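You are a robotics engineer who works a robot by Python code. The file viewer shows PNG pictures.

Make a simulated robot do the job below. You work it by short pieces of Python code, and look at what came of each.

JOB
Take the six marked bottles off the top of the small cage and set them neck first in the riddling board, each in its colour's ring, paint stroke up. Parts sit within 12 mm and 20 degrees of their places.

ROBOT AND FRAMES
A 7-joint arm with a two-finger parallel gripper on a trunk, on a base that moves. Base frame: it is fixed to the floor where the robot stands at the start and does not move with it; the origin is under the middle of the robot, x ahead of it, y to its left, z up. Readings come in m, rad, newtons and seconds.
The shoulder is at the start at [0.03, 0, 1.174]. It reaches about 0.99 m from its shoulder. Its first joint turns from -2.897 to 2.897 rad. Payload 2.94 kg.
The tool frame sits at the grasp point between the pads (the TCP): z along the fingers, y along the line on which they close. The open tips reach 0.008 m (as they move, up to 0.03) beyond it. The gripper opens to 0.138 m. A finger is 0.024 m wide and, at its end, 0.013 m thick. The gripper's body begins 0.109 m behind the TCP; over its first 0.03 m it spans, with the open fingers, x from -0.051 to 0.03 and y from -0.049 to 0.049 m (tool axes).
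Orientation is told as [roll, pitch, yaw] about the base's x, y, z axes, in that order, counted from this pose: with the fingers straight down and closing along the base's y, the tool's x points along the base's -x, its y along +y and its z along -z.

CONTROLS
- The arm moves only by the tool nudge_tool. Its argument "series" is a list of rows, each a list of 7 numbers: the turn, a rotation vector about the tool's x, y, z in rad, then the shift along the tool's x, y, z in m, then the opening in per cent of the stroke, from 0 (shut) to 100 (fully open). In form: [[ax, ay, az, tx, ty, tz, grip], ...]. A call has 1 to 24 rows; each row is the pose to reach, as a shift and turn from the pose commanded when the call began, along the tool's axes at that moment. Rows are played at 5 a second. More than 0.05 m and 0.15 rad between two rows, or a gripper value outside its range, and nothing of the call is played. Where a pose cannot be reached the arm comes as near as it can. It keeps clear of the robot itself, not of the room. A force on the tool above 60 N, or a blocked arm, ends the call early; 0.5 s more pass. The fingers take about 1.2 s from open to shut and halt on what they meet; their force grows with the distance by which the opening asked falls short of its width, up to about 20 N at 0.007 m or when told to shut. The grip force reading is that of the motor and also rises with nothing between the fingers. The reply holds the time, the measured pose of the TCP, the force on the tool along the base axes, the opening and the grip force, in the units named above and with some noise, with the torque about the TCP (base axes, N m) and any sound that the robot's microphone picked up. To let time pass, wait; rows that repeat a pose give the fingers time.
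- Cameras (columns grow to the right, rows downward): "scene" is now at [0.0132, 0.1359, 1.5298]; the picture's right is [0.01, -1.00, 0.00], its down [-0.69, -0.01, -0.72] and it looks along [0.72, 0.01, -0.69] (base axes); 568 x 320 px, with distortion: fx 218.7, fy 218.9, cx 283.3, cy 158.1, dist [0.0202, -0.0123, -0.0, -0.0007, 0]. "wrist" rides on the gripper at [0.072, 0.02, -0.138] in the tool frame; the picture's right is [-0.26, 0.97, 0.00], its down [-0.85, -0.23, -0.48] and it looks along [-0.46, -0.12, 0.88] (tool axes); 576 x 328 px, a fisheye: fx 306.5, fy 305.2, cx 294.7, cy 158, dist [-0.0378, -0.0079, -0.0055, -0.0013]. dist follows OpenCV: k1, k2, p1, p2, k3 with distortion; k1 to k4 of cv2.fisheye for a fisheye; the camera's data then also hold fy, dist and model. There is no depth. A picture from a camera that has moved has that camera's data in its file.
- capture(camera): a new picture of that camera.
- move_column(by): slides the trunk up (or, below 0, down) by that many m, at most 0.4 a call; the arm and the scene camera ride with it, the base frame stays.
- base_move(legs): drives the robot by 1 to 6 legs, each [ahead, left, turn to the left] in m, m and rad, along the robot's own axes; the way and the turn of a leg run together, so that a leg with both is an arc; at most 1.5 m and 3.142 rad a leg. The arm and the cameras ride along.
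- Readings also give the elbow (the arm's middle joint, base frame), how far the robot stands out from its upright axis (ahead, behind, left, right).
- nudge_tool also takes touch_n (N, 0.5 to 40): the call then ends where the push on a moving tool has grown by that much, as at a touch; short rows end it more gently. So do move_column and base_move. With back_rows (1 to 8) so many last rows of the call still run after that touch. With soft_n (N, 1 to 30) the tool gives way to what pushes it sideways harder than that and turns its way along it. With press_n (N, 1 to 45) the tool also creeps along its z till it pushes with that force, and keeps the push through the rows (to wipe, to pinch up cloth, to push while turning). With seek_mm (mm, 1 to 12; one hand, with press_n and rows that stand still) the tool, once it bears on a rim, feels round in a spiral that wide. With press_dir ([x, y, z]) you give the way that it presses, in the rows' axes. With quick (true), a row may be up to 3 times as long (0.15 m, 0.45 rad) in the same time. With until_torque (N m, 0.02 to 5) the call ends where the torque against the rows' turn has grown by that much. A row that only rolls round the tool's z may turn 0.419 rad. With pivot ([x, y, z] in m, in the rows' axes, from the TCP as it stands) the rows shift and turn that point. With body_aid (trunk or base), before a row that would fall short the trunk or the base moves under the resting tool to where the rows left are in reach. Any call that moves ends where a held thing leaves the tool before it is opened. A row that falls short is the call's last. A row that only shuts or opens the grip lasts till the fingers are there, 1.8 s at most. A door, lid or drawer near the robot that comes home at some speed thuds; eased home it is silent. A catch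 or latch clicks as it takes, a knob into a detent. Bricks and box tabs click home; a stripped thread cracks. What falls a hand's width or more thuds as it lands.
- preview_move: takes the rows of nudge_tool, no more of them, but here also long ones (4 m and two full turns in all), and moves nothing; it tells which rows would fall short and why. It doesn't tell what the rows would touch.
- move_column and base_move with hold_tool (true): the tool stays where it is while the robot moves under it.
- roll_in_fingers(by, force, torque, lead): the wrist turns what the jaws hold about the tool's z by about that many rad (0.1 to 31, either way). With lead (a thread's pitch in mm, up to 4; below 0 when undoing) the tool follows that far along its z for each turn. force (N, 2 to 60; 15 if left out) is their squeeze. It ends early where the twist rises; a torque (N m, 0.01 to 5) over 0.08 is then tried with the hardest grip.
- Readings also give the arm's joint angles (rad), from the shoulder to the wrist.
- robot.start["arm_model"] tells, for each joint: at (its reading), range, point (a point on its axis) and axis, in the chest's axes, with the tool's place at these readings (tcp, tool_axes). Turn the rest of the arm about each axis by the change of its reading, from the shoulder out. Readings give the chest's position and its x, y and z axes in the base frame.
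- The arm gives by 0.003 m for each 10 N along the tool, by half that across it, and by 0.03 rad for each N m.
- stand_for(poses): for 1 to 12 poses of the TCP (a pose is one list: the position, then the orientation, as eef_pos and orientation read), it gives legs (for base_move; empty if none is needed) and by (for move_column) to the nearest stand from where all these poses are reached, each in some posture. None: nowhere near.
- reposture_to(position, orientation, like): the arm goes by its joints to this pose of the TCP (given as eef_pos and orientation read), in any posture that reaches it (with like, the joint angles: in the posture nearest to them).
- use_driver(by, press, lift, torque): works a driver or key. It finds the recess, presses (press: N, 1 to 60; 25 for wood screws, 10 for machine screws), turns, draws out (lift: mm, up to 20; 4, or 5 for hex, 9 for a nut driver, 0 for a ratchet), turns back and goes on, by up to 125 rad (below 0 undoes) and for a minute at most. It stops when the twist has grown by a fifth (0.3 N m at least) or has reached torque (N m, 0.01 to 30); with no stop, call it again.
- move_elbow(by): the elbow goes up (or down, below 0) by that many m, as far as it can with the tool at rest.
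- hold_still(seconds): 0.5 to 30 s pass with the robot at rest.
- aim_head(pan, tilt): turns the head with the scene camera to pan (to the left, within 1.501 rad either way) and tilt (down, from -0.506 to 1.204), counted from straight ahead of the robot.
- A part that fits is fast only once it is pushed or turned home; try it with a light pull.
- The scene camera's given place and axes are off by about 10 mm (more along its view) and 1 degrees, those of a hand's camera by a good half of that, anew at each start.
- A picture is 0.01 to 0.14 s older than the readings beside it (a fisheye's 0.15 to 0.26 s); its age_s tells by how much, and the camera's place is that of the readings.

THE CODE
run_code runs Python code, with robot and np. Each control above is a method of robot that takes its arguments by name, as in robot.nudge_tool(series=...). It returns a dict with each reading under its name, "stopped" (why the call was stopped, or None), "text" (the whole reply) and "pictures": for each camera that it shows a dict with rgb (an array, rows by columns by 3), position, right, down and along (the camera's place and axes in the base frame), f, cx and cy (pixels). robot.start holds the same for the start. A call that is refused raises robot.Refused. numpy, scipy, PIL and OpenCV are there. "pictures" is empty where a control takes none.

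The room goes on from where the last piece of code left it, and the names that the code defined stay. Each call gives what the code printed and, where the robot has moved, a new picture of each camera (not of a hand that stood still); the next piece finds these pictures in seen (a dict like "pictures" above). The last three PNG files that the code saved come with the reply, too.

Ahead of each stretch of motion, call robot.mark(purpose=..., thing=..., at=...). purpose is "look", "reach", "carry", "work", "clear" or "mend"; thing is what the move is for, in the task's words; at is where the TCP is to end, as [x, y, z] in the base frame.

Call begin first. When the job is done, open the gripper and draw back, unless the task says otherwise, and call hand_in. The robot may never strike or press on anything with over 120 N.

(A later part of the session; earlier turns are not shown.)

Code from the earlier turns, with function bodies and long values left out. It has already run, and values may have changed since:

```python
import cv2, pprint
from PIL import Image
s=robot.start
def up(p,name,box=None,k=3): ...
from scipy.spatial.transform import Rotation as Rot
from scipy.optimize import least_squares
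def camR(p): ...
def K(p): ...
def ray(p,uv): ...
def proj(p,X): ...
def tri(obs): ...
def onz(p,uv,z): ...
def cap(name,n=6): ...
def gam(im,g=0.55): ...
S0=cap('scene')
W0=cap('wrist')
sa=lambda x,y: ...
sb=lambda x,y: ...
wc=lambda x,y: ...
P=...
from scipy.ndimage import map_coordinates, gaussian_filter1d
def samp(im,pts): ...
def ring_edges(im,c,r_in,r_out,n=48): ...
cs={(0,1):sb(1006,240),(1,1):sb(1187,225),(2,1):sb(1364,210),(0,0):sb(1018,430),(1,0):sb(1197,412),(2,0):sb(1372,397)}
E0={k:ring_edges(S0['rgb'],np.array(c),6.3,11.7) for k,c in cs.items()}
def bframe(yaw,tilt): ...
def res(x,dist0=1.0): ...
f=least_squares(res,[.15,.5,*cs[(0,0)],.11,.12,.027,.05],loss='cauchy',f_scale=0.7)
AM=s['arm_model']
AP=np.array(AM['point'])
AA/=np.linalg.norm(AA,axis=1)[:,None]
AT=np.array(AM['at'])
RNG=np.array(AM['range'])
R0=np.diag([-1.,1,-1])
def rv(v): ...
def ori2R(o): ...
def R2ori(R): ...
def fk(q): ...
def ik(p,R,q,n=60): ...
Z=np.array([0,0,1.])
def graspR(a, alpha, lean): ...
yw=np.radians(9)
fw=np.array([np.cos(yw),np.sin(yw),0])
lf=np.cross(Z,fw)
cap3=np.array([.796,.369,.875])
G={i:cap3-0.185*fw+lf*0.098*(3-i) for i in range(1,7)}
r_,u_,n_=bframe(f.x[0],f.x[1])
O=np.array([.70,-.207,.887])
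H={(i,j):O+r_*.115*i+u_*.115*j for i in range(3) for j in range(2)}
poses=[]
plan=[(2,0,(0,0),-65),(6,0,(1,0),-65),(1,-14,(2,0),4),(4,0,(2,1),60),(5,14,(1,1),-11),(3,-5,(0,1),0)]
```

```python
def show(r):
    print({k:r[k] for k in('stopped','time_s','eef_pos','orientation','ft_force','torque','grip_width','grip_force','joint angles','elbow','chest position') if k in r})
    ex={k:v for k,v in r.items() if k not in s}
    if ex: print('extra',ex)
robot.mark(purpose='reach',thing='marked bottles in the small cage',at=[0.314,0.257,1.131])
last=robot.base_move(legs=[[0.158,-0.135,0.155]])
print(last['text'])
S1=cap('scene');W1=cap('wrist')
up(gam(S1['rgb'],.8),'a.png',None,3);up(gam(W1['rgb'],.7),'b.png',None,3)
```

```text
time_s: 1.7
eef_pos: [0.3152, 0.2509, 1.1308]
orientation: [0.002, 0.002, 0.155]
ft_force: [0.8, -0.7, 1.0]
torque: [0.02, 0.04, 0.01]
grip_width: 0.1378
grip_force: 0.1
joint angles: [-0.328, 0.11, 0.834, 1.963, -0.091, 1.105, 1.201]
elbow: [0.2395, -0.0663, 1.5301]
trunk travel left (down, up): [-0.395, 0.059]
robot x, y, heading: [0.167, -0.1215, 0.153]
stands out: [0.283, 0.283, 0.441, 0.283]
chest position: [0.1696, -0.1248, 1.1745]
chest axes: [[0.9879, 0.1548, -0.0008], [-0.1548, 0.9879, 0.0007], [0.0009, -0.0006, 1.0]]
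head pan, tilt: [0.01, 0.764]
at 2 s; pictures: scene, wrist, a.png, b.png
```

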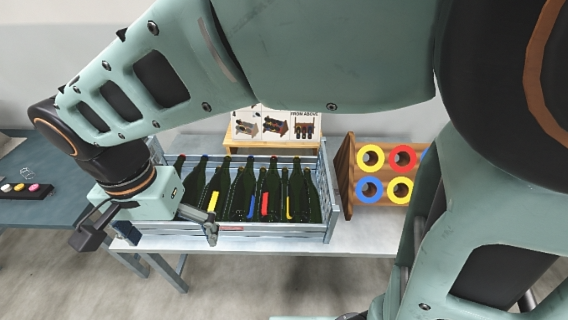

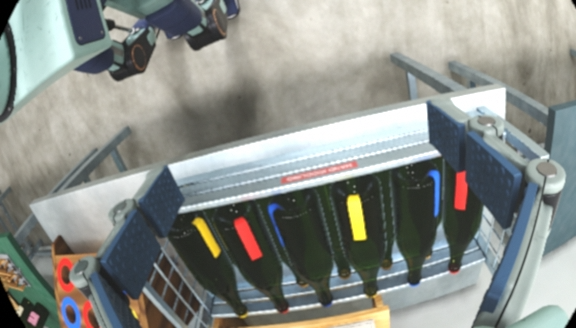

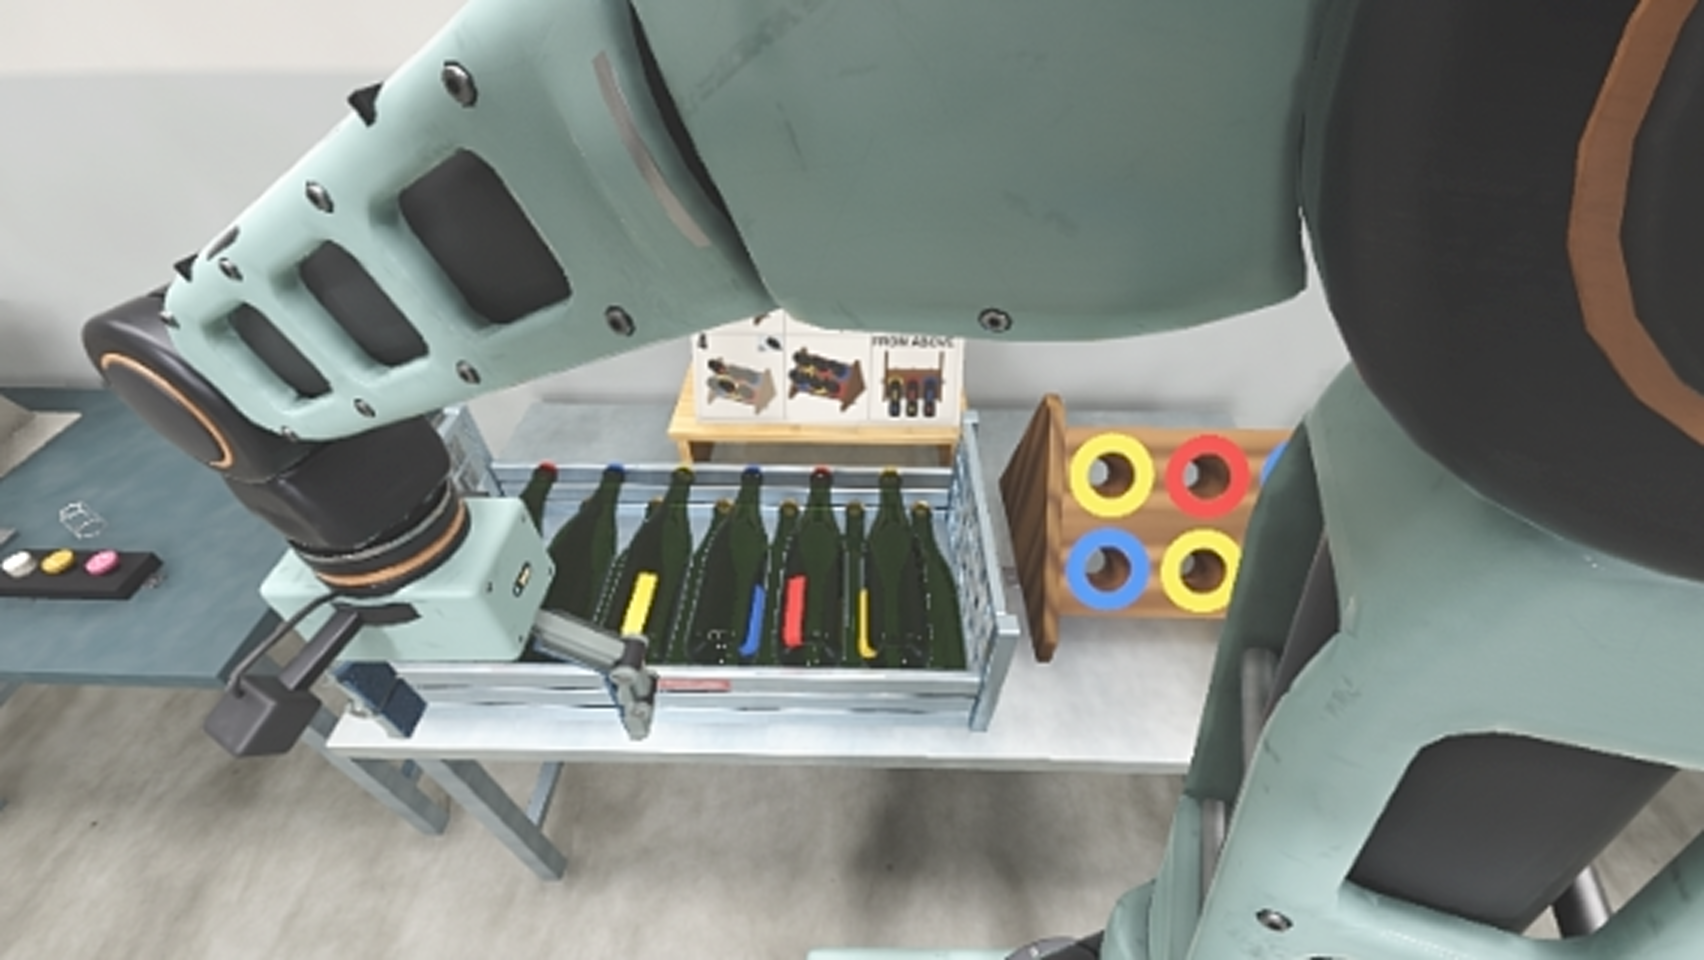

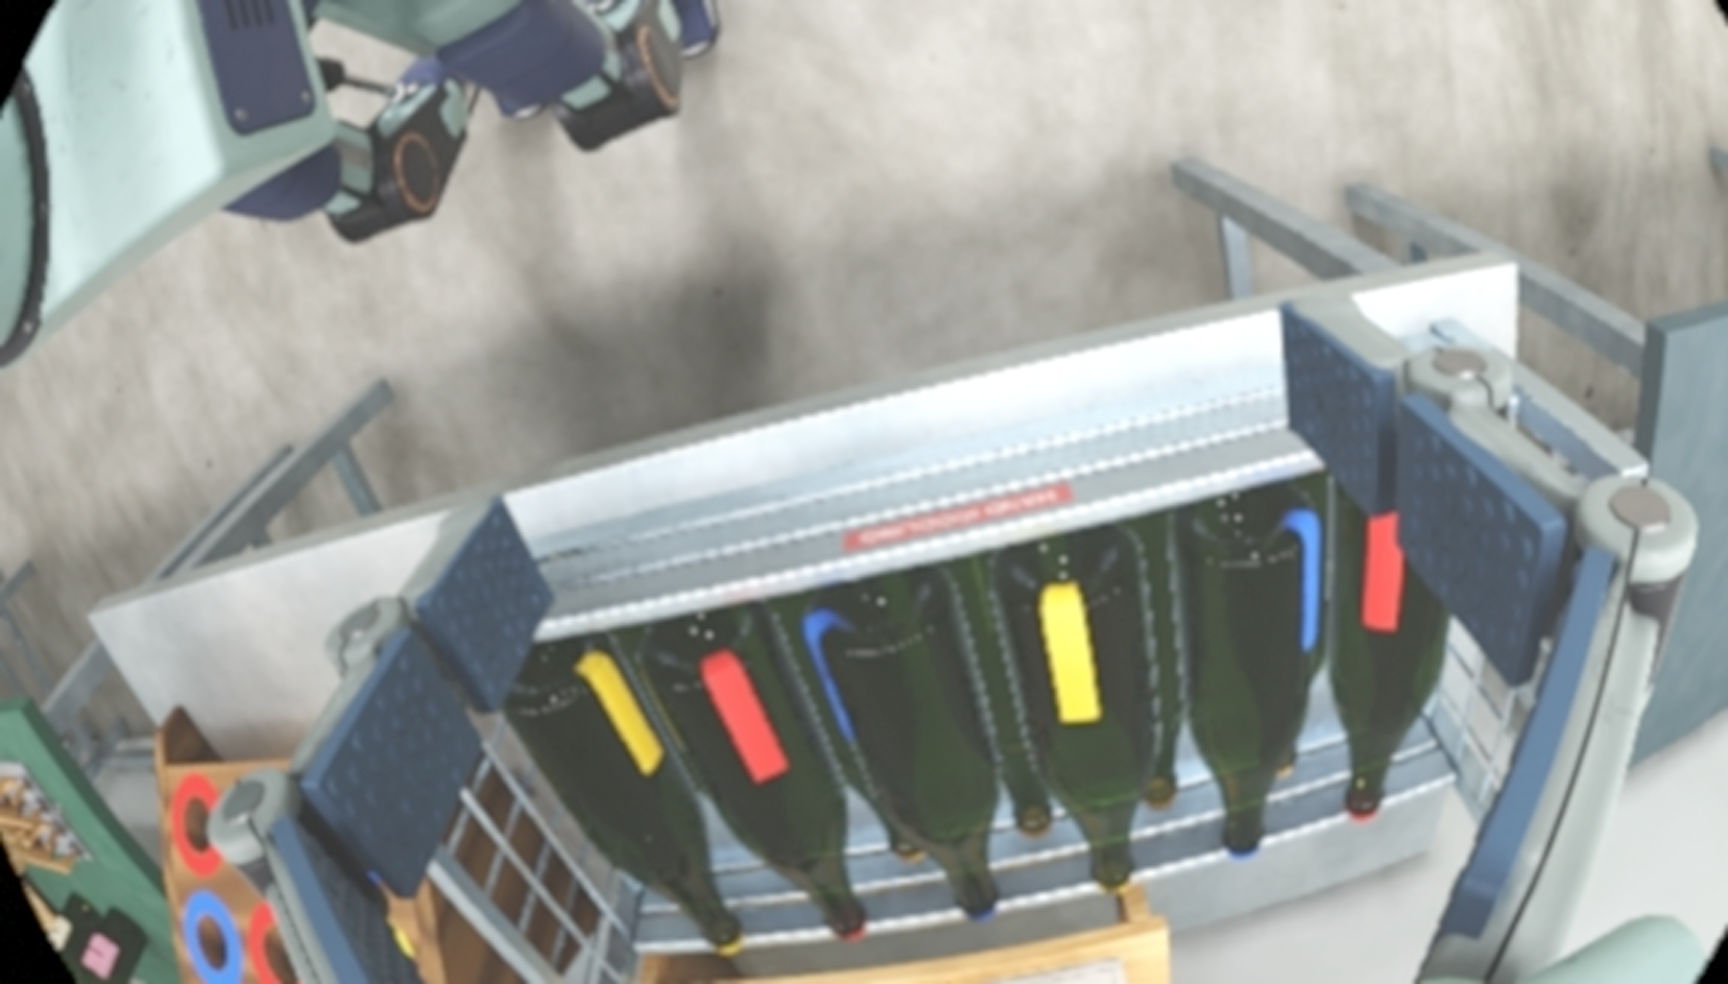

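```python
from scipy.spatial.transform import Slerp
def state(n=8):
    rs=[robot.capture(camera='wrist') for i in range(n)]
    if 'eef_pos' not in rs[0]: return None
    return np.mean([r['eef_pos'] for r in rs],0),Rot.from_matrix([ori2R(r['orientation']) for r in rs]).mean().as_matrix()
t=robot.capture(camera='wrist');print(t.keys(),t['text'])
st=state()
CMD={'p':np.array(last['eef_pos']) if st is None else st[0],'R':ori2R([0,0,0.155]) if st is None else st[1],'g':100.}
def mkpath(wps,vmax=0.04,wmax=0.11,blend=0.03,nmin=3,ramp=2.5):
    Ps=[CMD['p']]+[np.array(w[0],float) for w in wps];Rs=[CMD['R']]+[w[1] for w in wps];Gs=[CMD['g']]+[w[2] for w in wps]
    L=[max(np.linalg.norm(Ps[i+1]-Ps[i])/vmax,Rot.from_matrix(Rs[i+1]@Rs[i].T).magnitude()/wmax,1e-3) for i in range(len(wps))]
    T=np.r_[0,np.cumsum(L)];N=800;ts=np.linspace(0,T[-1],N);ts[-1]=T[-1]
    Q=Slerp(T,Rot.from_matrix([CMD['R'].T@R for R in Rs]))(ts).as_rotvec()
    X=np.c_[Q,np.stack([np.interp(ts,T,[(CMD['R'].T@(p-CMD['p']))[k] for p in Ps]) for k in range(3)],1),np.interp(ts,T,Gs)]
    if len(wps)>1 and blend>0:
        w=min(N-1,max(1,int(blend/vmax/T[-1]*N)))
        Xp=np.r_[2*X[0]-X[w:0:-1],X,2*X[-1]-X[-2:-w-2:-1]]
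        X=np.stack([np.convolve(Xp[:,k],np.ones(2*w+1)/(2*w+1),'valid') for k in range(7)],1)
    n=max(nmin,int(np.ceil(T[-1]+ramp)))
    v=np.minimum(1,np.minimum((np.arange(n)+.5)/ramp,(n-np.arange(n)-.5)/ramp));u=np.cumsum(v)/v.sum()*T[-1]
    rows=np.stack([np.interp(u,ts,X[:,k]) for k in range(7)],1);rows[:,6]=np.clip(rows[:,6],0,100)
    return [(CMD['p']+CMD['R']@r[3:6],CMD['R']@rv(r[:3]),round(float(r[6]),2)) for r in rows]
def torows(path): return [[*map(float,Rot.from_matrix(CMD['R'].T@R).as_rotvec()),*map(float,CMD['R'].T@(p-CMD['p'])),g] for p,R,g in path]
def play(path,**kw):
    global last
    while path:
        part,path=path[:24],path[24:]
        last=robot.nudge_tool(series=torows(part),**kw)
        if last['stopped']:
            CMD.update(p=np.array(last['eef_pos']),R=ori2R(last['orientation']),g=part[-1][2]);print(last['text']);break
        CMD.update(p=part[-1][0],R=part[-1][1],g=part[-1][2])
    show(last)
    print('err mm',np.round(1000*(np.array(last['eef_pos'])-CMD['p']),1),'deg',np.round(np.degrees(Rot.from_matrix(ori2R(last['orientation'])@CMD['R'].T).as_rotvec()),2))
    return last
def gp(w): return 100*w/0.138
Rg=graspR(fw,60,0)
p1=np.array([0.50,0.34,1.05])
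path=mkpath([(p1,Rg,gp(0.094))]);print(len(path),robot.preview_move(series=torows(path))['text'])
robot.mark(purpose='reach',thing='marked bottles in the small cage',at=list(map(float,p1)))
play(path)
S2=cap('scene');W2=cap('wrist');W2['tcp']=(np.array(last['eef_pos']),ori2R(last['orientation']))
up(gam(S2['rgb'],.8),'a.png',None,3);up(gam(W2['rgb'],.7),'b.png',None,3)
```

```text
dict_keys(['stopped', 'text', 'taken', 'pictures']) taken
9 every row is in reach
{'stopped': None, 'time_s': 3.8, 'eef_pos': [0.4999, 0.3424, 1.0491], 'orientation': [-0.002, -0.517, 0.156], 'ft_force': [-0.1, -0.5, -0.4], 'torque': [0.01, 0.01, 0.0], 'grip_width': 0.0957, 'grip_force': 0.0, 'joint angles': [-0.646, 0.482, 0.51, 1.838, -0.969, 0.866, 1.73], 'elbow': [0.321, 0.0319, 1.4808], 'chest position': [0.1688, -0.1232, 1.174]}
extra {"joints allow a turn about the tool's z of": [1.396, -4.887]}
err mm [-0.1  2.4 -0.9] deg [-0.16  0.36 -0.12]
at 4 s; pictures: scene, wrist, a.png, b.png
```

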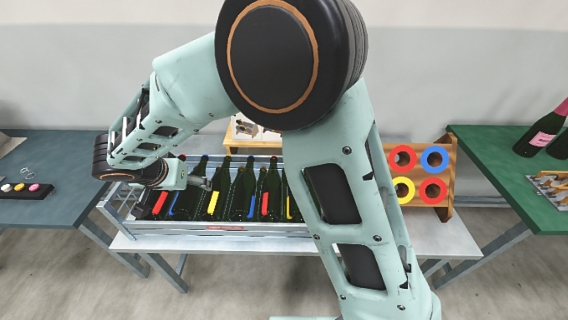

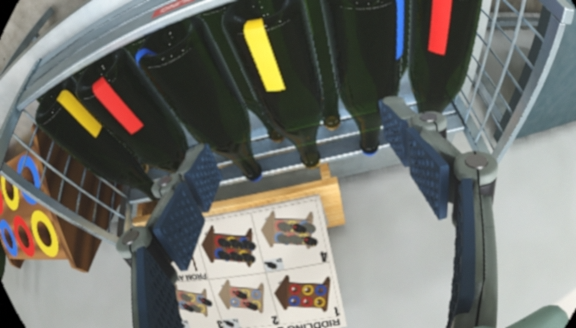

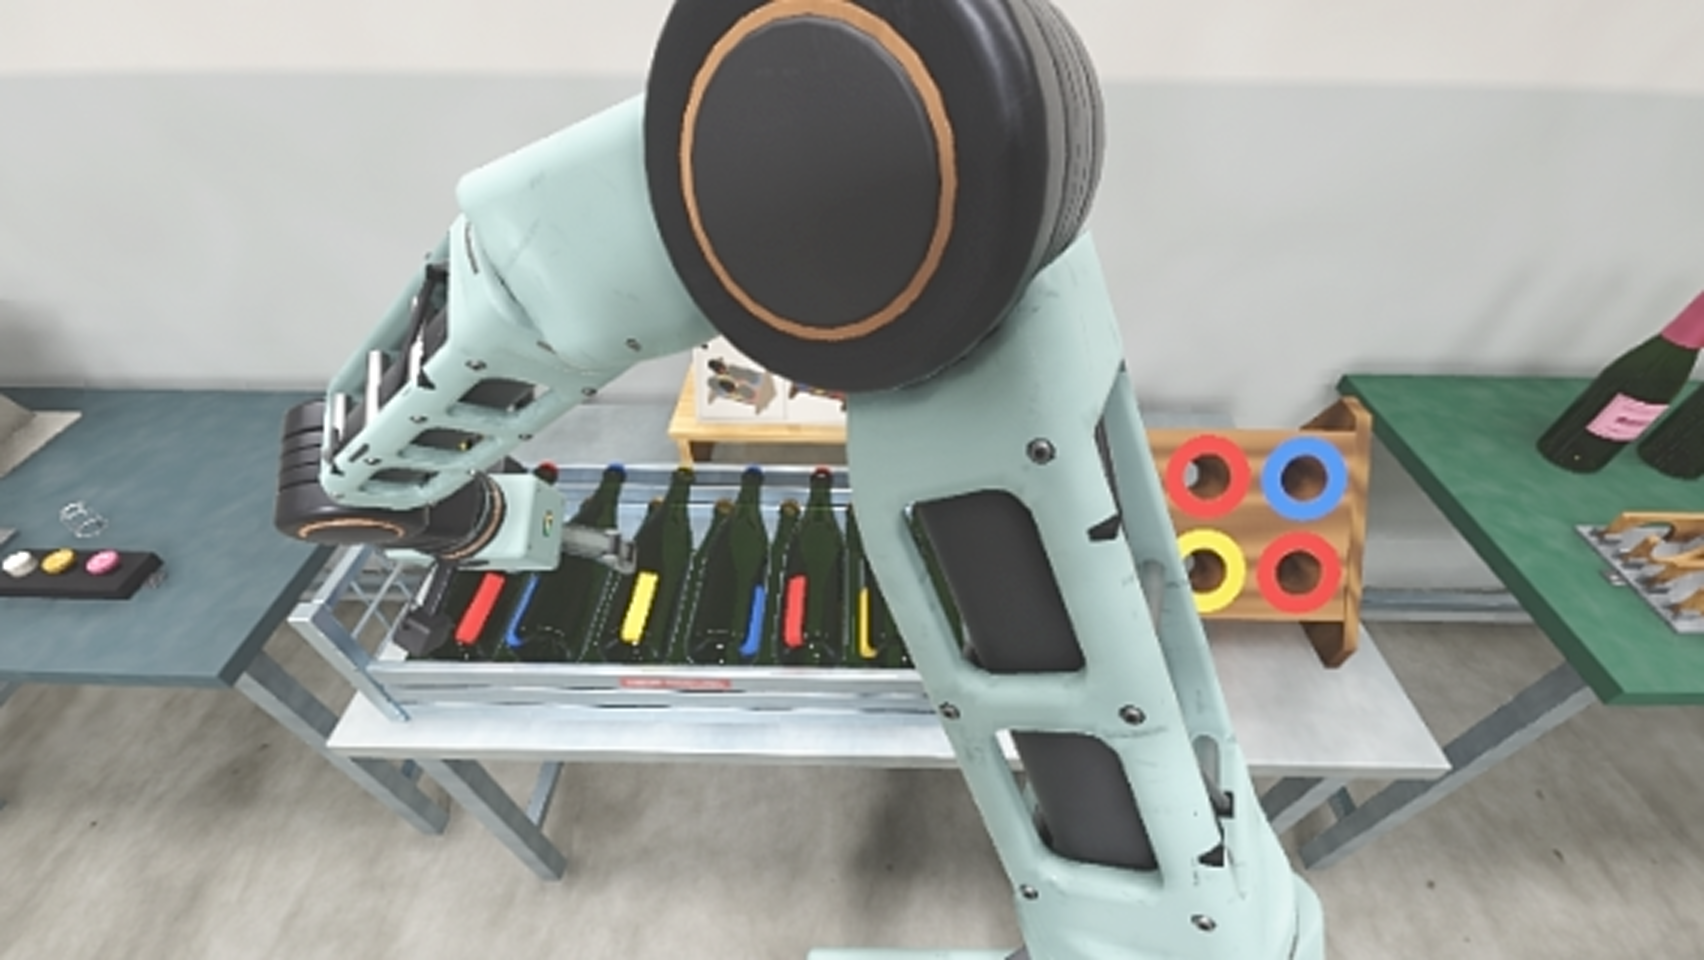

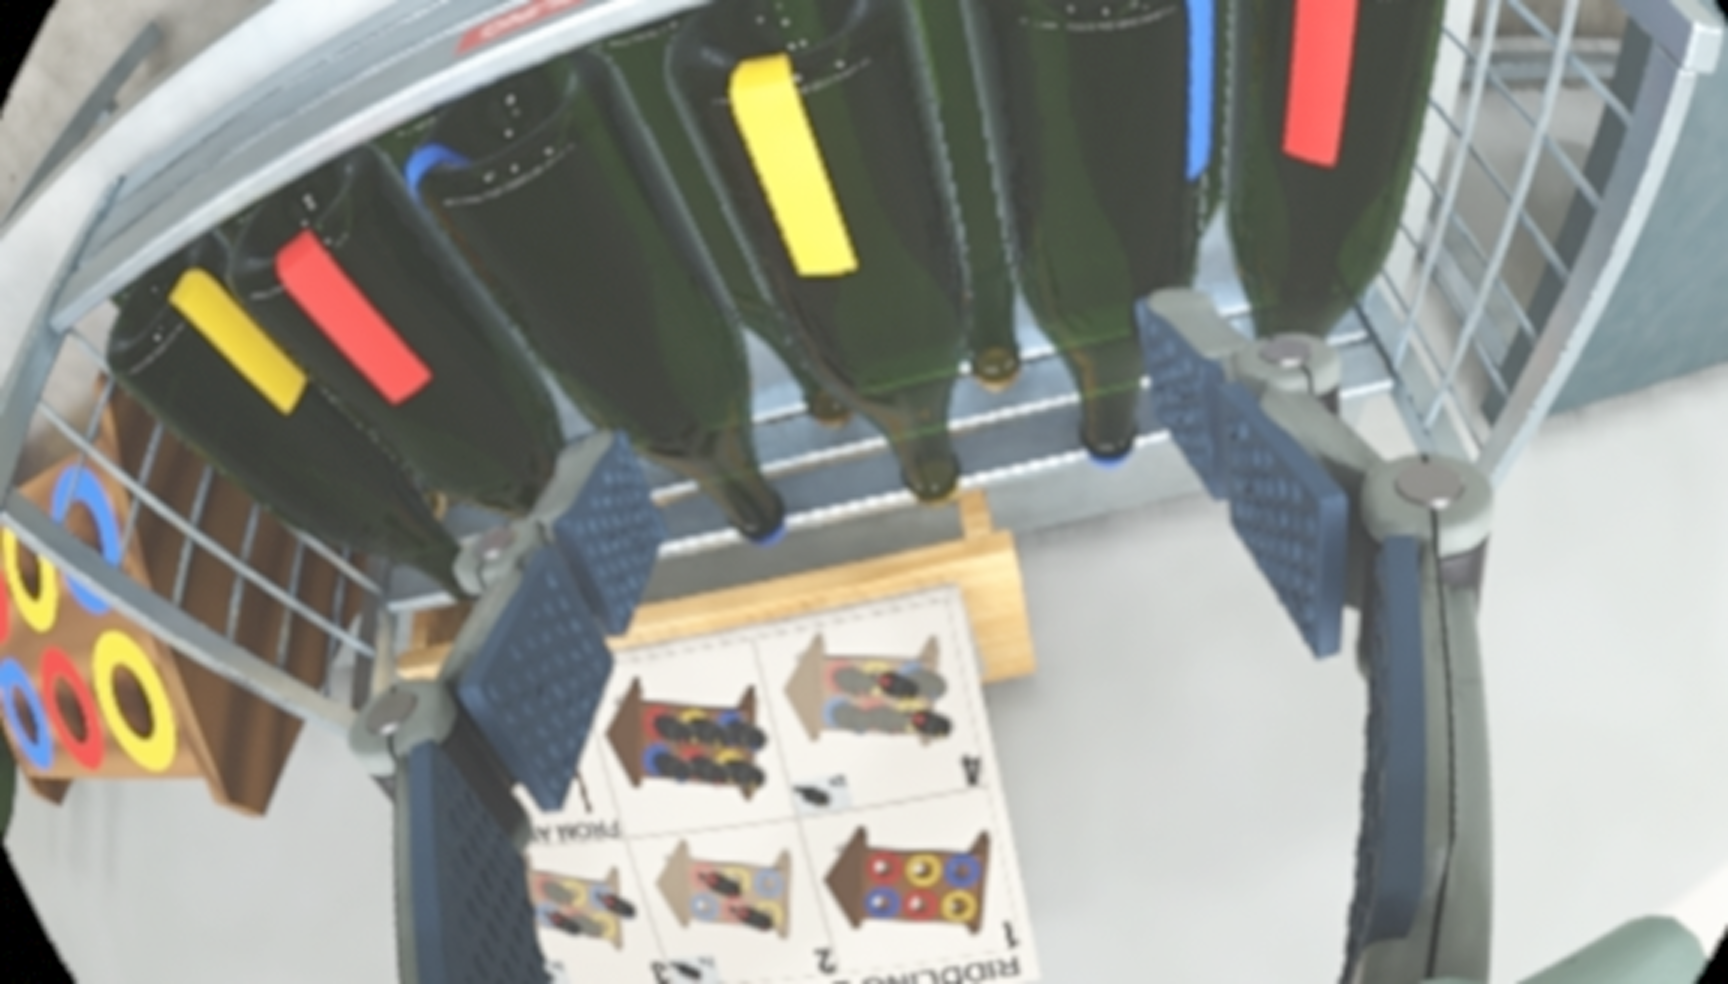

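```python
def virt(p,target,fpx,size=(1400,900),upv=Z,im=None):
    a=np.array(target,float)-p['position'];a/=np.linalg.norm(a);r=np.cross(a,upv);r/=np.linalg.norm(r);d=np.cross(a,r)
    xs,ys=np.meshgrid(np.arange(size[0])-size[0]/2,np.arange(size[1])-size[1]/2)
    D=a+xs[...,None]/fpx*r+ys[...,None]/fpx*d
    uv=proj(p,p['position']+D.reshape(-1,3)).reshape(size[1],size[0],2).astype(np.float32)
    out=cv2.remap(p['rgb'] if im is None else im,uv[...,0],uv[...,1],cv2.INTER_CUBIC)
    return dict(rgb=out,position=p['position'],right=r,down=d,along=a,f=fpx,fy=fpx,cx=size[0]/2,cy=size[1]/2,dist=np.zeros(5),model='radial')
v=virt(W2,W2['position']+ray(W2,(265,270)),2000)
Image.fromarray(v['rgb']).save('a.png')
up(S1['rgb'],'b.png',(220,95,330,150),12)
```

```text
at 4 s; pictures: a.png, b.png
```

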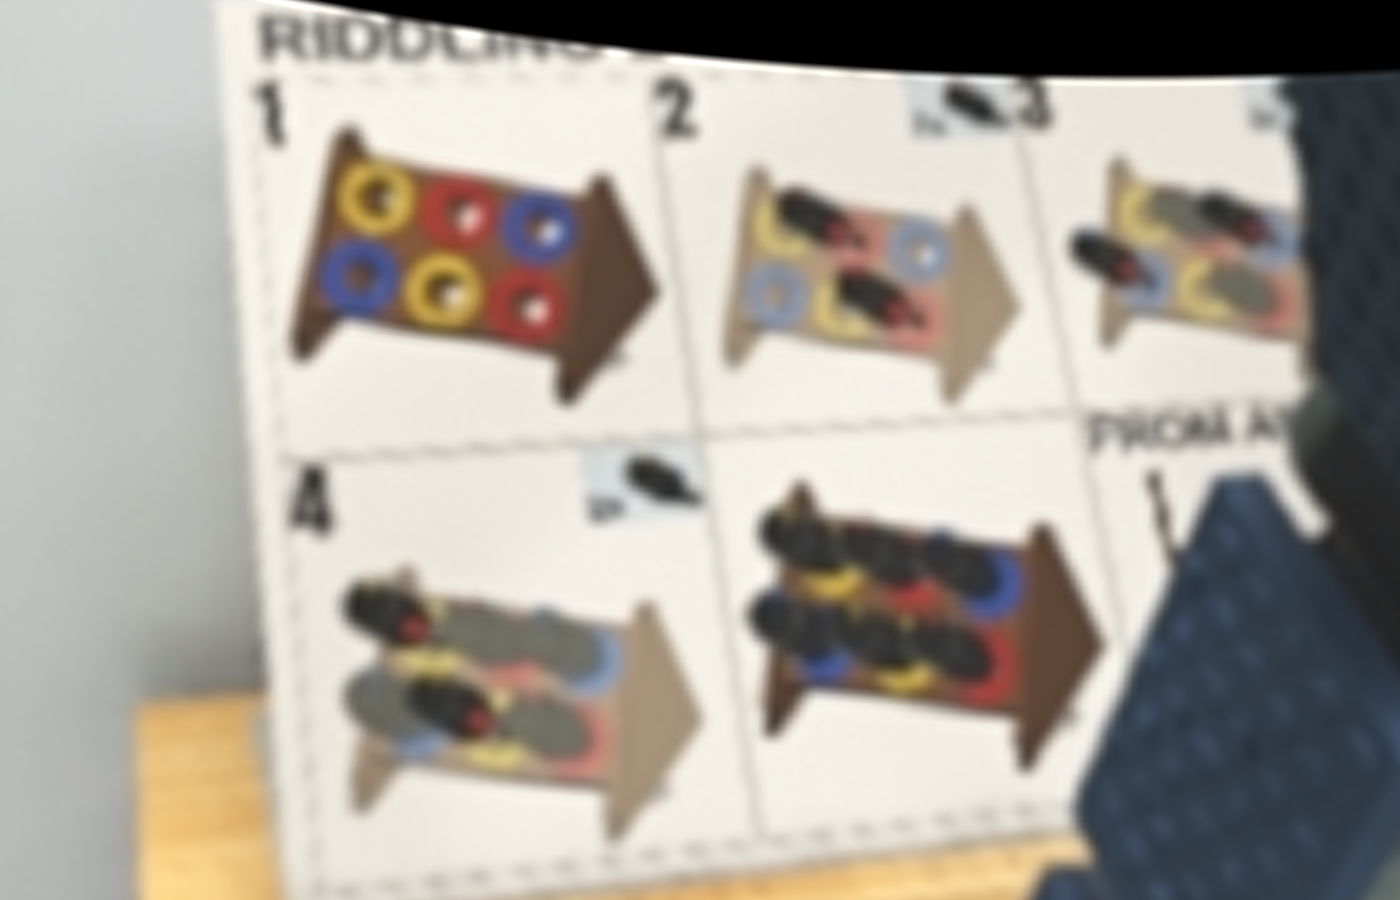

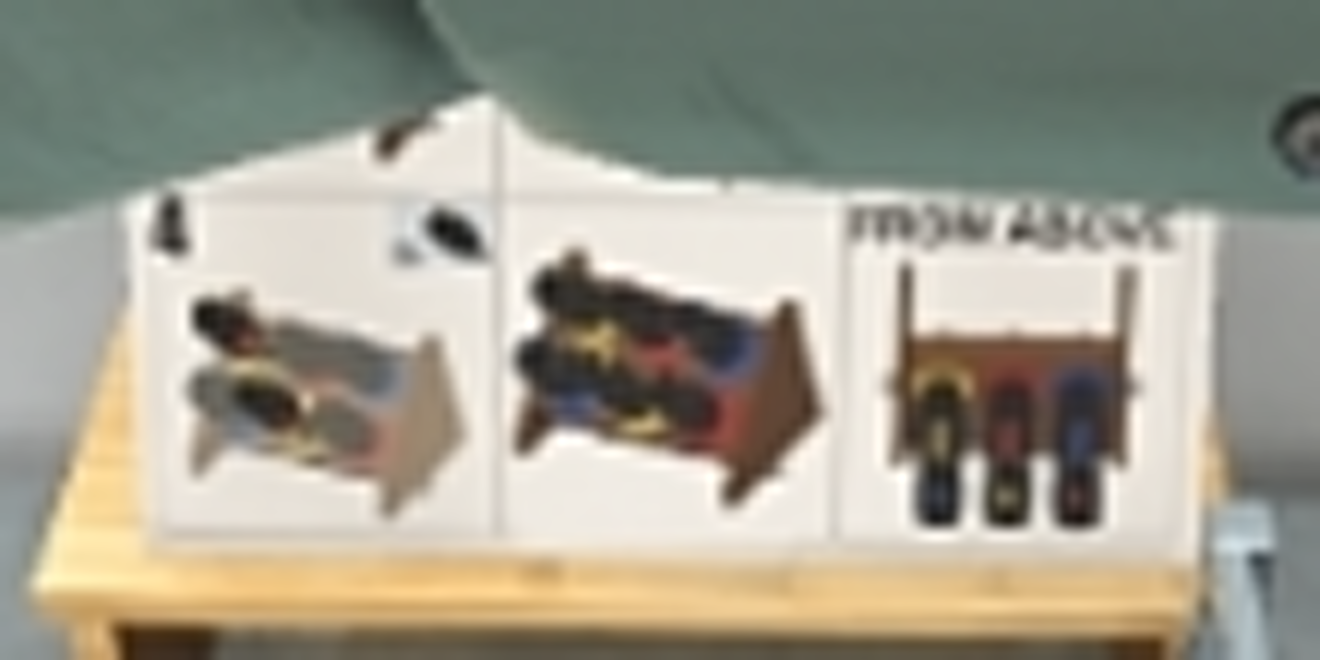

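```python
Rt0=ori2R(s['orientation']);pt0=np.array(s['eef_pos'])
for Wx,(pt,Rt) in((W0,(pt0,Rt0)),(W2,W2['tcp'])):
    print(Rt.T@(Wx['position']-pt));print(Rt.T@camR(Wx))
up(gam(W2['rgb'],.7),'a.png',(105,130,235,280),8)
up(gam(W2['rgb'],.7),'b.png',(370,85,510,235),8)
v=virt(W2,[.64,.38,.875],1100,(1600,1000),im=gam(W2['rgb'],.5));V2=v
Image.fromarray(np.clip((v['rgb'].astype(float)-50)*2,0,255).astype(np.uint8)).save('c.png')
```

```text
[ 0.0707  0.0185 -0.137 ]
[[-0.2604 -0.8487 -0.4602]
 [ 0.9655 -0.23   -0.1221]
 [-0.0022 -0.4761  0.8794]]
[ 0.0719  0.0178 -0.1392]
[[-0.2611 -0.8495 -0.4585]
 [ 0.9653 -0.2301 -0.1233]
 [-0.0008 -0.4748  0.8801]]
at 4 s; pictures: a.png, b.png, c.png
```

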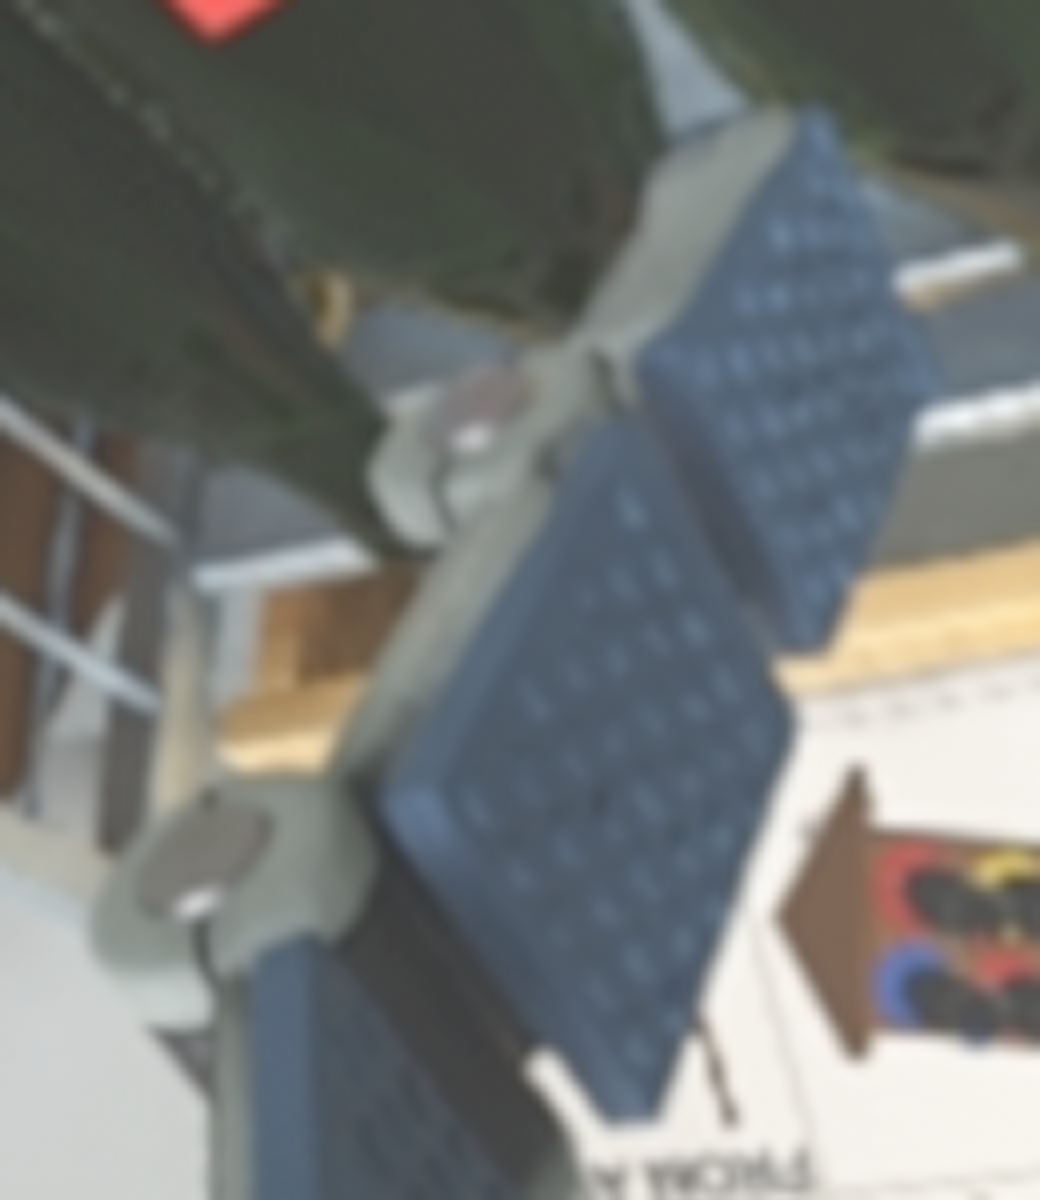

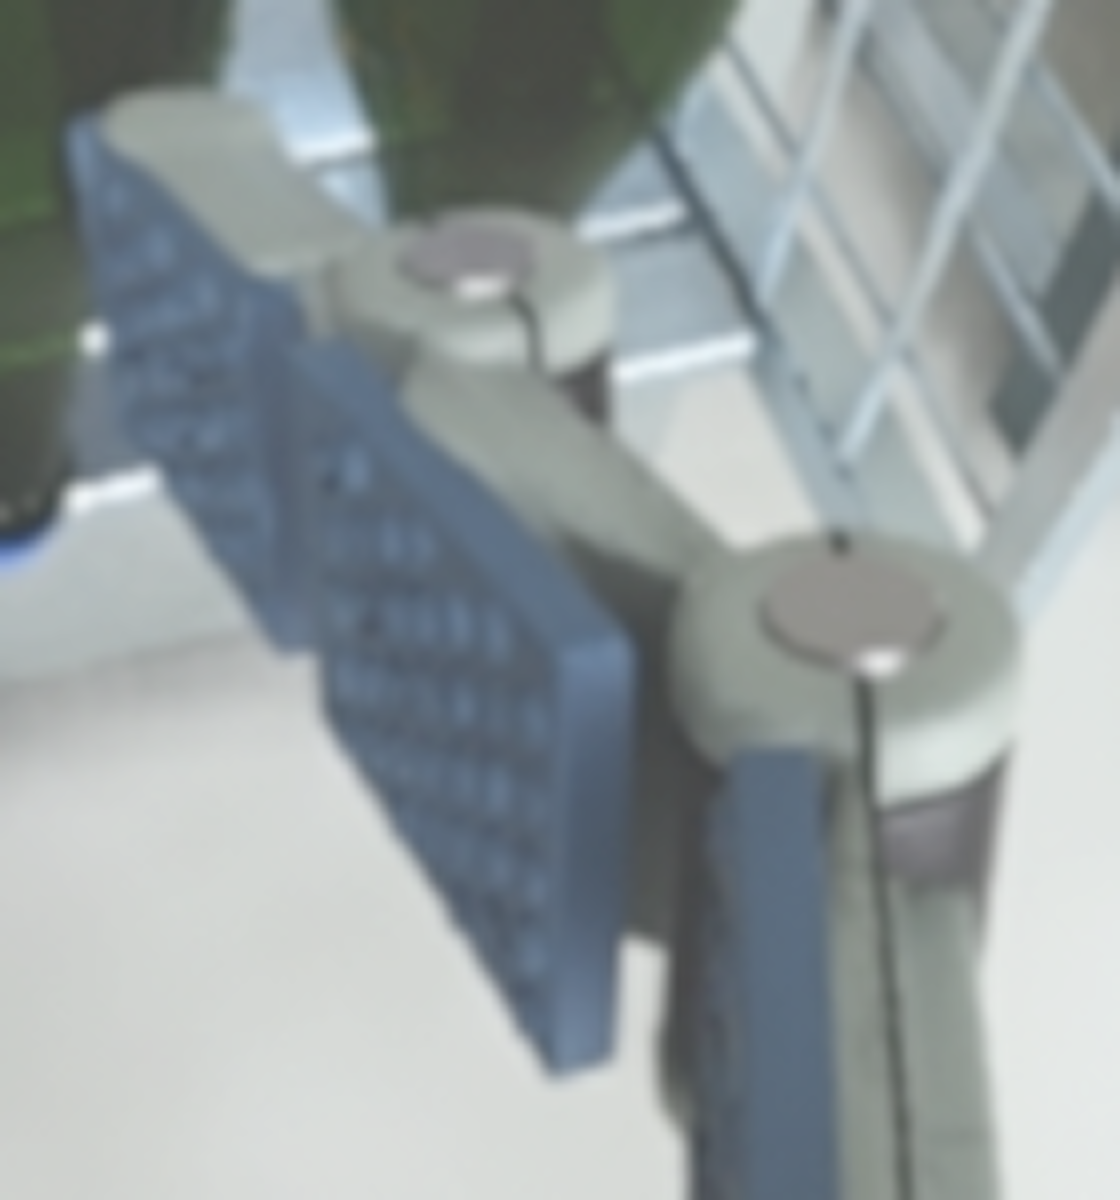

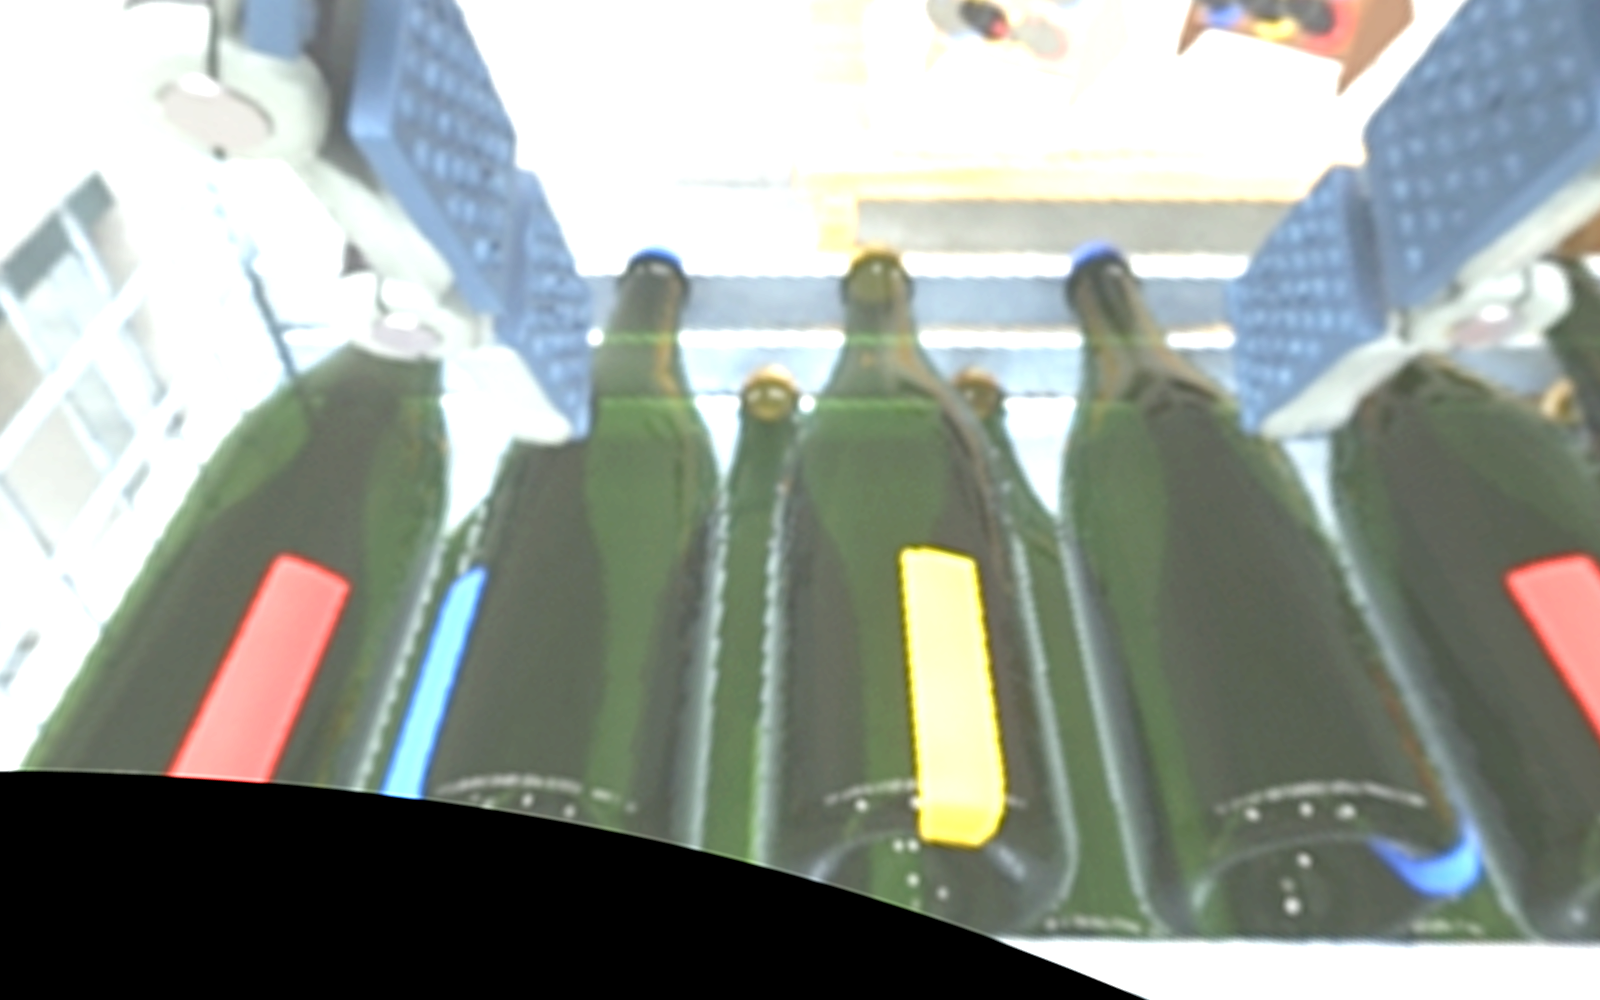

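```python
zp=lambda o,k:(lambda x,y:(o[0]+(x+.5)/k-.5,o[1]+(y+.5)/k-.5))
a0,b0,a2,b2=zp((50,150),7),zp((410,85),6),zp((105,130),8),zp((370,85),8)
FO=[(0,-1,[a0(820,106),a0(945,350),a0(488,392),a0(217,822),a0(392,790),a0(615,1045)]),
(0,1,[b0(100,97),b0(120,348),b0(460,216),b0(820,503),b0(625,548),b0(560,865)]),
(1,-1,[a2(822,105),a2(945,380),a2(480,402),a2(203,855),a2(430,800),a2(655,1120)]),
(1,1,[b2(68,122),b2(112,420),b2(466,256),b2(852,607),b2(565,655),b2(550,1080)])]
Mn=np.array([[-.2607,-.8491,-.4594],[.9654,-.230,-.1227],[-.001,-.4754,.8797]]);U,_,Vt=np.linalg.svd(Mn);Mn=U@Vt;tn=np.array([.072,.02,-.138])
def withpose(p,t,M):
    q=dict(p);q.update(position=t,right=M[:,0],down=M[:,1],along=M[:,2]);return q
def corr(p,c):
    M=camR(p);return withpose(p,p['position']+M@c[3:6],M@rv(c[:3]))
WT=withpose(W2,tn,Mn)
def fres(c,y):
    cam=corr(WT,c);dz,hw,px,p1y,p1z,p2y,p2z,my,mz,w1,z0=y;o=[]
    for k,sg,uv in FO:
        w=(.1378,w1)[k]/2;z=z0+dz*k
        X=[[hw,sg*w,z],[-hw,sg*w,z],[px,sg*(w+p1y),z-p1z],[px,sg*(w+p2y),z-p2z],[hw,sg*(w+my),z-mz],[-hw,sg*(w+my),z-mz]]
        o.append(((proj(cam,X)-uv)/np.array([1.2,1.5,.5,.5,1.5,1.5])[:,None]).ravel())
    return np.r_[np.concatenate(o),(w1-.0957)/.0005,(z0-.008)/.001,(hw-.012)/.001]
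y0=[.018,.012,.013,.008,.03,.008,.065,0,.058,.0957,.008]
ff=least_squares(lambda x:np.r_[fres(x[:6],x[6:]),x[:3]/.008,x[3:6]/.005],np.r_[np.zeros(6),y0],x_scale=.001)
print(ff.x,np.round(ff.fun,1))
cam=corr(WT,ff.x[:6]);print(cam['position'])
for nm,uv in dict(tipround=b2(190,88),outer=b2(255,105),outer2=b2(310,185),hinge=b2(615,280),hinge2=b2(1022,640)).items():
    d=ray(cam,uv);print(nm,cam['position']+d*(.011-cam['position'][0])/d[0]-[0,.0957/2,0])
```

```text
[-0.001   0.0104  0.001  -0.0032 -0.0012  0.0121  0.0155  0.0116  0.0131  0.0134  0.0359  0.0146  0.0758  0.0025  0.0719  0.0956  0.0076] [ 0.2  0.1 -0.1 -0.5  0.3  1.6 -0.1 -0.9 -0.4 -0.7  0.2  0.3 -0.4  0.3 -0.5 -0.4 -0.9 -0.7  0.4  0.5  0.4 -0.1  0.4  0.3  0.2 -0.1 -0.3 -0.2 -0.1  0.1 -0.1
 -0.2  0.5 -0.6  0.3  0.1  0.2  0.1  0.5  0.9  0.3 -0.6 -0.1  0.3 -0.2  0.5  0.3 -0.2 -0.2 -0.4 -0.4 -0.1  1.3  0.1 -0.6 -0.2  2.4]
[ 0.0683  0.0157 -0.1268]
tipround [0.011  0.0094 0.0262]
outer [0.011  0.0122 0.0205]
outer2 [0.011  0.0106 0.0055]
hinge [ 0.011   0.0211 -0.0158]
hinge2 [ 0.011   0.0221 -0.0555]
at 4 s; pictures: none, as the robot has not moved
```

```python
z3=zp((0,0),3)
def v2w(x,y): return tuple(proj(W2,W2['position']+ray(V2,(x,y))))
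PT={k:[(S0,sa(*a)),(W0,wc(*b))] for k,(a,b) in P.items() if k in('s1far','s3far','s5far','s6far','labL','labR')}
PT['s1far']+=[(W1,z3(1380,629)),(W2,z3(1310,160)),(S2,z3(496,574))]
PT['s3far']+=[(W1,z3(1080,721)),(W2,z3(828,273)),(S1,z3(647,573))]
PT['s5far']+=[(W1,z3(772,778)),(W2,z3(413,393)),(S1,z3(796,576))]
PT['s6far']+=[(W1,z3(655,766)),(W2,z3(298,397)),(S1,z3(864,590))]
PT['labL']+=[(W1,z3(1072,492)),(S2,z3(621,683))]
PT['labR']+=[(W1,z3(844,543)),(S1,z3(731,685))]
PT['LL']=[(S0,cs[0,0]),(S1,z3(1107,569))]
PT['UL']=[(S0,cs[0,1]),(S1,z3(1111,474)),(W2,z3(134,701))]
PT['UM']=[(S0,cs[1,1]),(S1,z3(1208,475)),(W2,z3(73,709))]
PT['UR']=[(S0,cs[2,1]),(S2,z3(1304,477)),(W1,z3(213,940))]
names=list(PT)
def cc(p,cw,cs_): return corr(p,cw if p['model']=='fisheye' else cs_)
def ba(x):
    cw,c2,y=x[:6],x[6:12],x[12:23];X=x[23:].reshape(-1,3);o=[]
    for k,Xk in zip(names,X):
        for p,uv in PT[k]: o.append((proj(cc(p,cw,c2),Xk)-uv)/.5)
    return np.r_[np.concatenate(o),fres(cw,y),cw[:3]/.008,cw[3:]/[.004,.004,.008],c2[:3]/.015,c2[3:]/[.008,.008,.015]]
x0=np.r_[ff.x[:6],np.zeros(6),ff.x[6:],np.concatenate([tri(PT[k])[0] for k in names])]
fb=least_squares(ba,x0,x_scale=.001,loss='soft_l1')
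CW,CS,FY=fb.x[:6],fb.x[6:12],fb.x[12:23];print(CW,CS,FY,sep='\n');print(np.round(fb.fun[:80]*.5,1))
for k,X in zip(names,fb.x[23:].reshape(-1,3)):print(k,X,round(X@fw,4),round(X@lf,4))
for k,o in dict(c1=[(S0,sa(247,178)),(W0,wc(1474,680)),(W1,z3(1361,800))],c2=[(S0,sa(426,165)),(W0,wc(1282,748)),(W1,z3(1242,838)),(W2,z3(1107,440)),(S1,z3(614,473))],
 c3=[(S0,sa(604,155)),(W0,wc(1086,810)),(W1,z3(1113,872)),(W2,z3(931,478)),(S1,z3(682,476))],c4=[(S0,sa(774,138)),(W1,z3(977,900)),(W2,z3(758,517)),(S1,z3(750,476))],
 c5=[(S0,sa(942,120)),(W1,z3(847,922)),(S1,z3(820,477))],c6=[(S0,sa(1108,112)),(W1,z3(722,934)),(S1,z3(889,479))]).items():
    X,e=tri([(cc(p,CW,CS),uv) for p,uv in o]);print(k,X,round(X@fw,4),round(X@lf,4),np.abs(e).max())
```

```text
[ 0.002   0.0146 -0.0002 -0.0038 -0.0023  0.0155]
[ 0.0007 -0.0003 -0.0004  0.0058  0.0012 -0.0007]
[0.0155 0.0115 0.0127 0.0134 0.0353 0.0144 0.0753 0.0021 0.0716 0.0956 0.0107]
[-0.4  0.1  0.   0.2 -0.  -0.7 -0.2  0.2 -0.2 -0.1 -0.3  0.1 -0.1  0.3  0.1 -1.   0.1  0.2  0.5 -0.1 -0.1  0.3  0.2  1.  -0.  -1.4  0.1  0.2  0.3  0.1  0.
  0.8 -0.1  1.  -0.1 -1.2  0.2  0.2 -0.  -0.1 -0.4  0.1  0.3  0.4 -0.4 -0.8  0.1 -0.5  0.2 -0.   0.1  0.6  0.1 -1.2  0.3 -0.2 -0.  -0.   0.   0.   0.  -0.1
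 -0.   0.1  0.  -0.   0.1 -0.2 -0.1  0.1 -0.  -0.1 -0.  -0.1  0.   0.   0.  -0.  -0.2  0.1]
s1far [0.5877 0.5256 0.8746] 0.6627 0.4272
s3far [0.6132 0.3338 0.8847] 0.6579 0.2338
s5far [0.6388 0.1534 0.883 ] 0.655 0.0516
s6far [0.6522 0.072  0.8563] 0.6554 -0.0309
labL [0.5051 0.3401 0.8127] 0.5521 0.2569
labR [0.5237 0.21   0.8121] 0.5501 0.1255
LL [ 0.7491 -0.237   0.8412] 0.7028 -0.3513
UL [ 0.8322 -0.227   0.9337] 0.7865 -0.3544
UM [ 0.8527 -0.3518  0.9322] 0.7872 -0.4809
UR [ 0.8696 -0.4741  0.9324] 0.7848 -0.6043
c1 [0.799  0.5805 0.8452] 0.88 0.4484 0.6
c2 [0.8117 0.4773 0.8452] 0.8763 0.3444 0.5
c3 [0.822  0.3737 0.8466] 0.8703 0.2405 0.7
c4 [0.8334 0.2707 0.8507] 0.8655 0.137 0.7
c5 [0.8491 0.1687 0.8522] 0.8651 0.0338 0.4
c6 [0.8607 0.0666 0.8523] 0.8605 -0.0689 0.6
at 4 s; pictures: none, as the robot has not moved
```

```python
from scipy import ndimage as ndi
from skimage import measure
print('skimage ok')
```

```text
Traceback (most recent call last):
  File "code13", line 3, in <module>
    from skimage import measure
ModuleNotFoundError: No module named 'skimage'
at 4 s; pictures: none, as the robot has not moved
```

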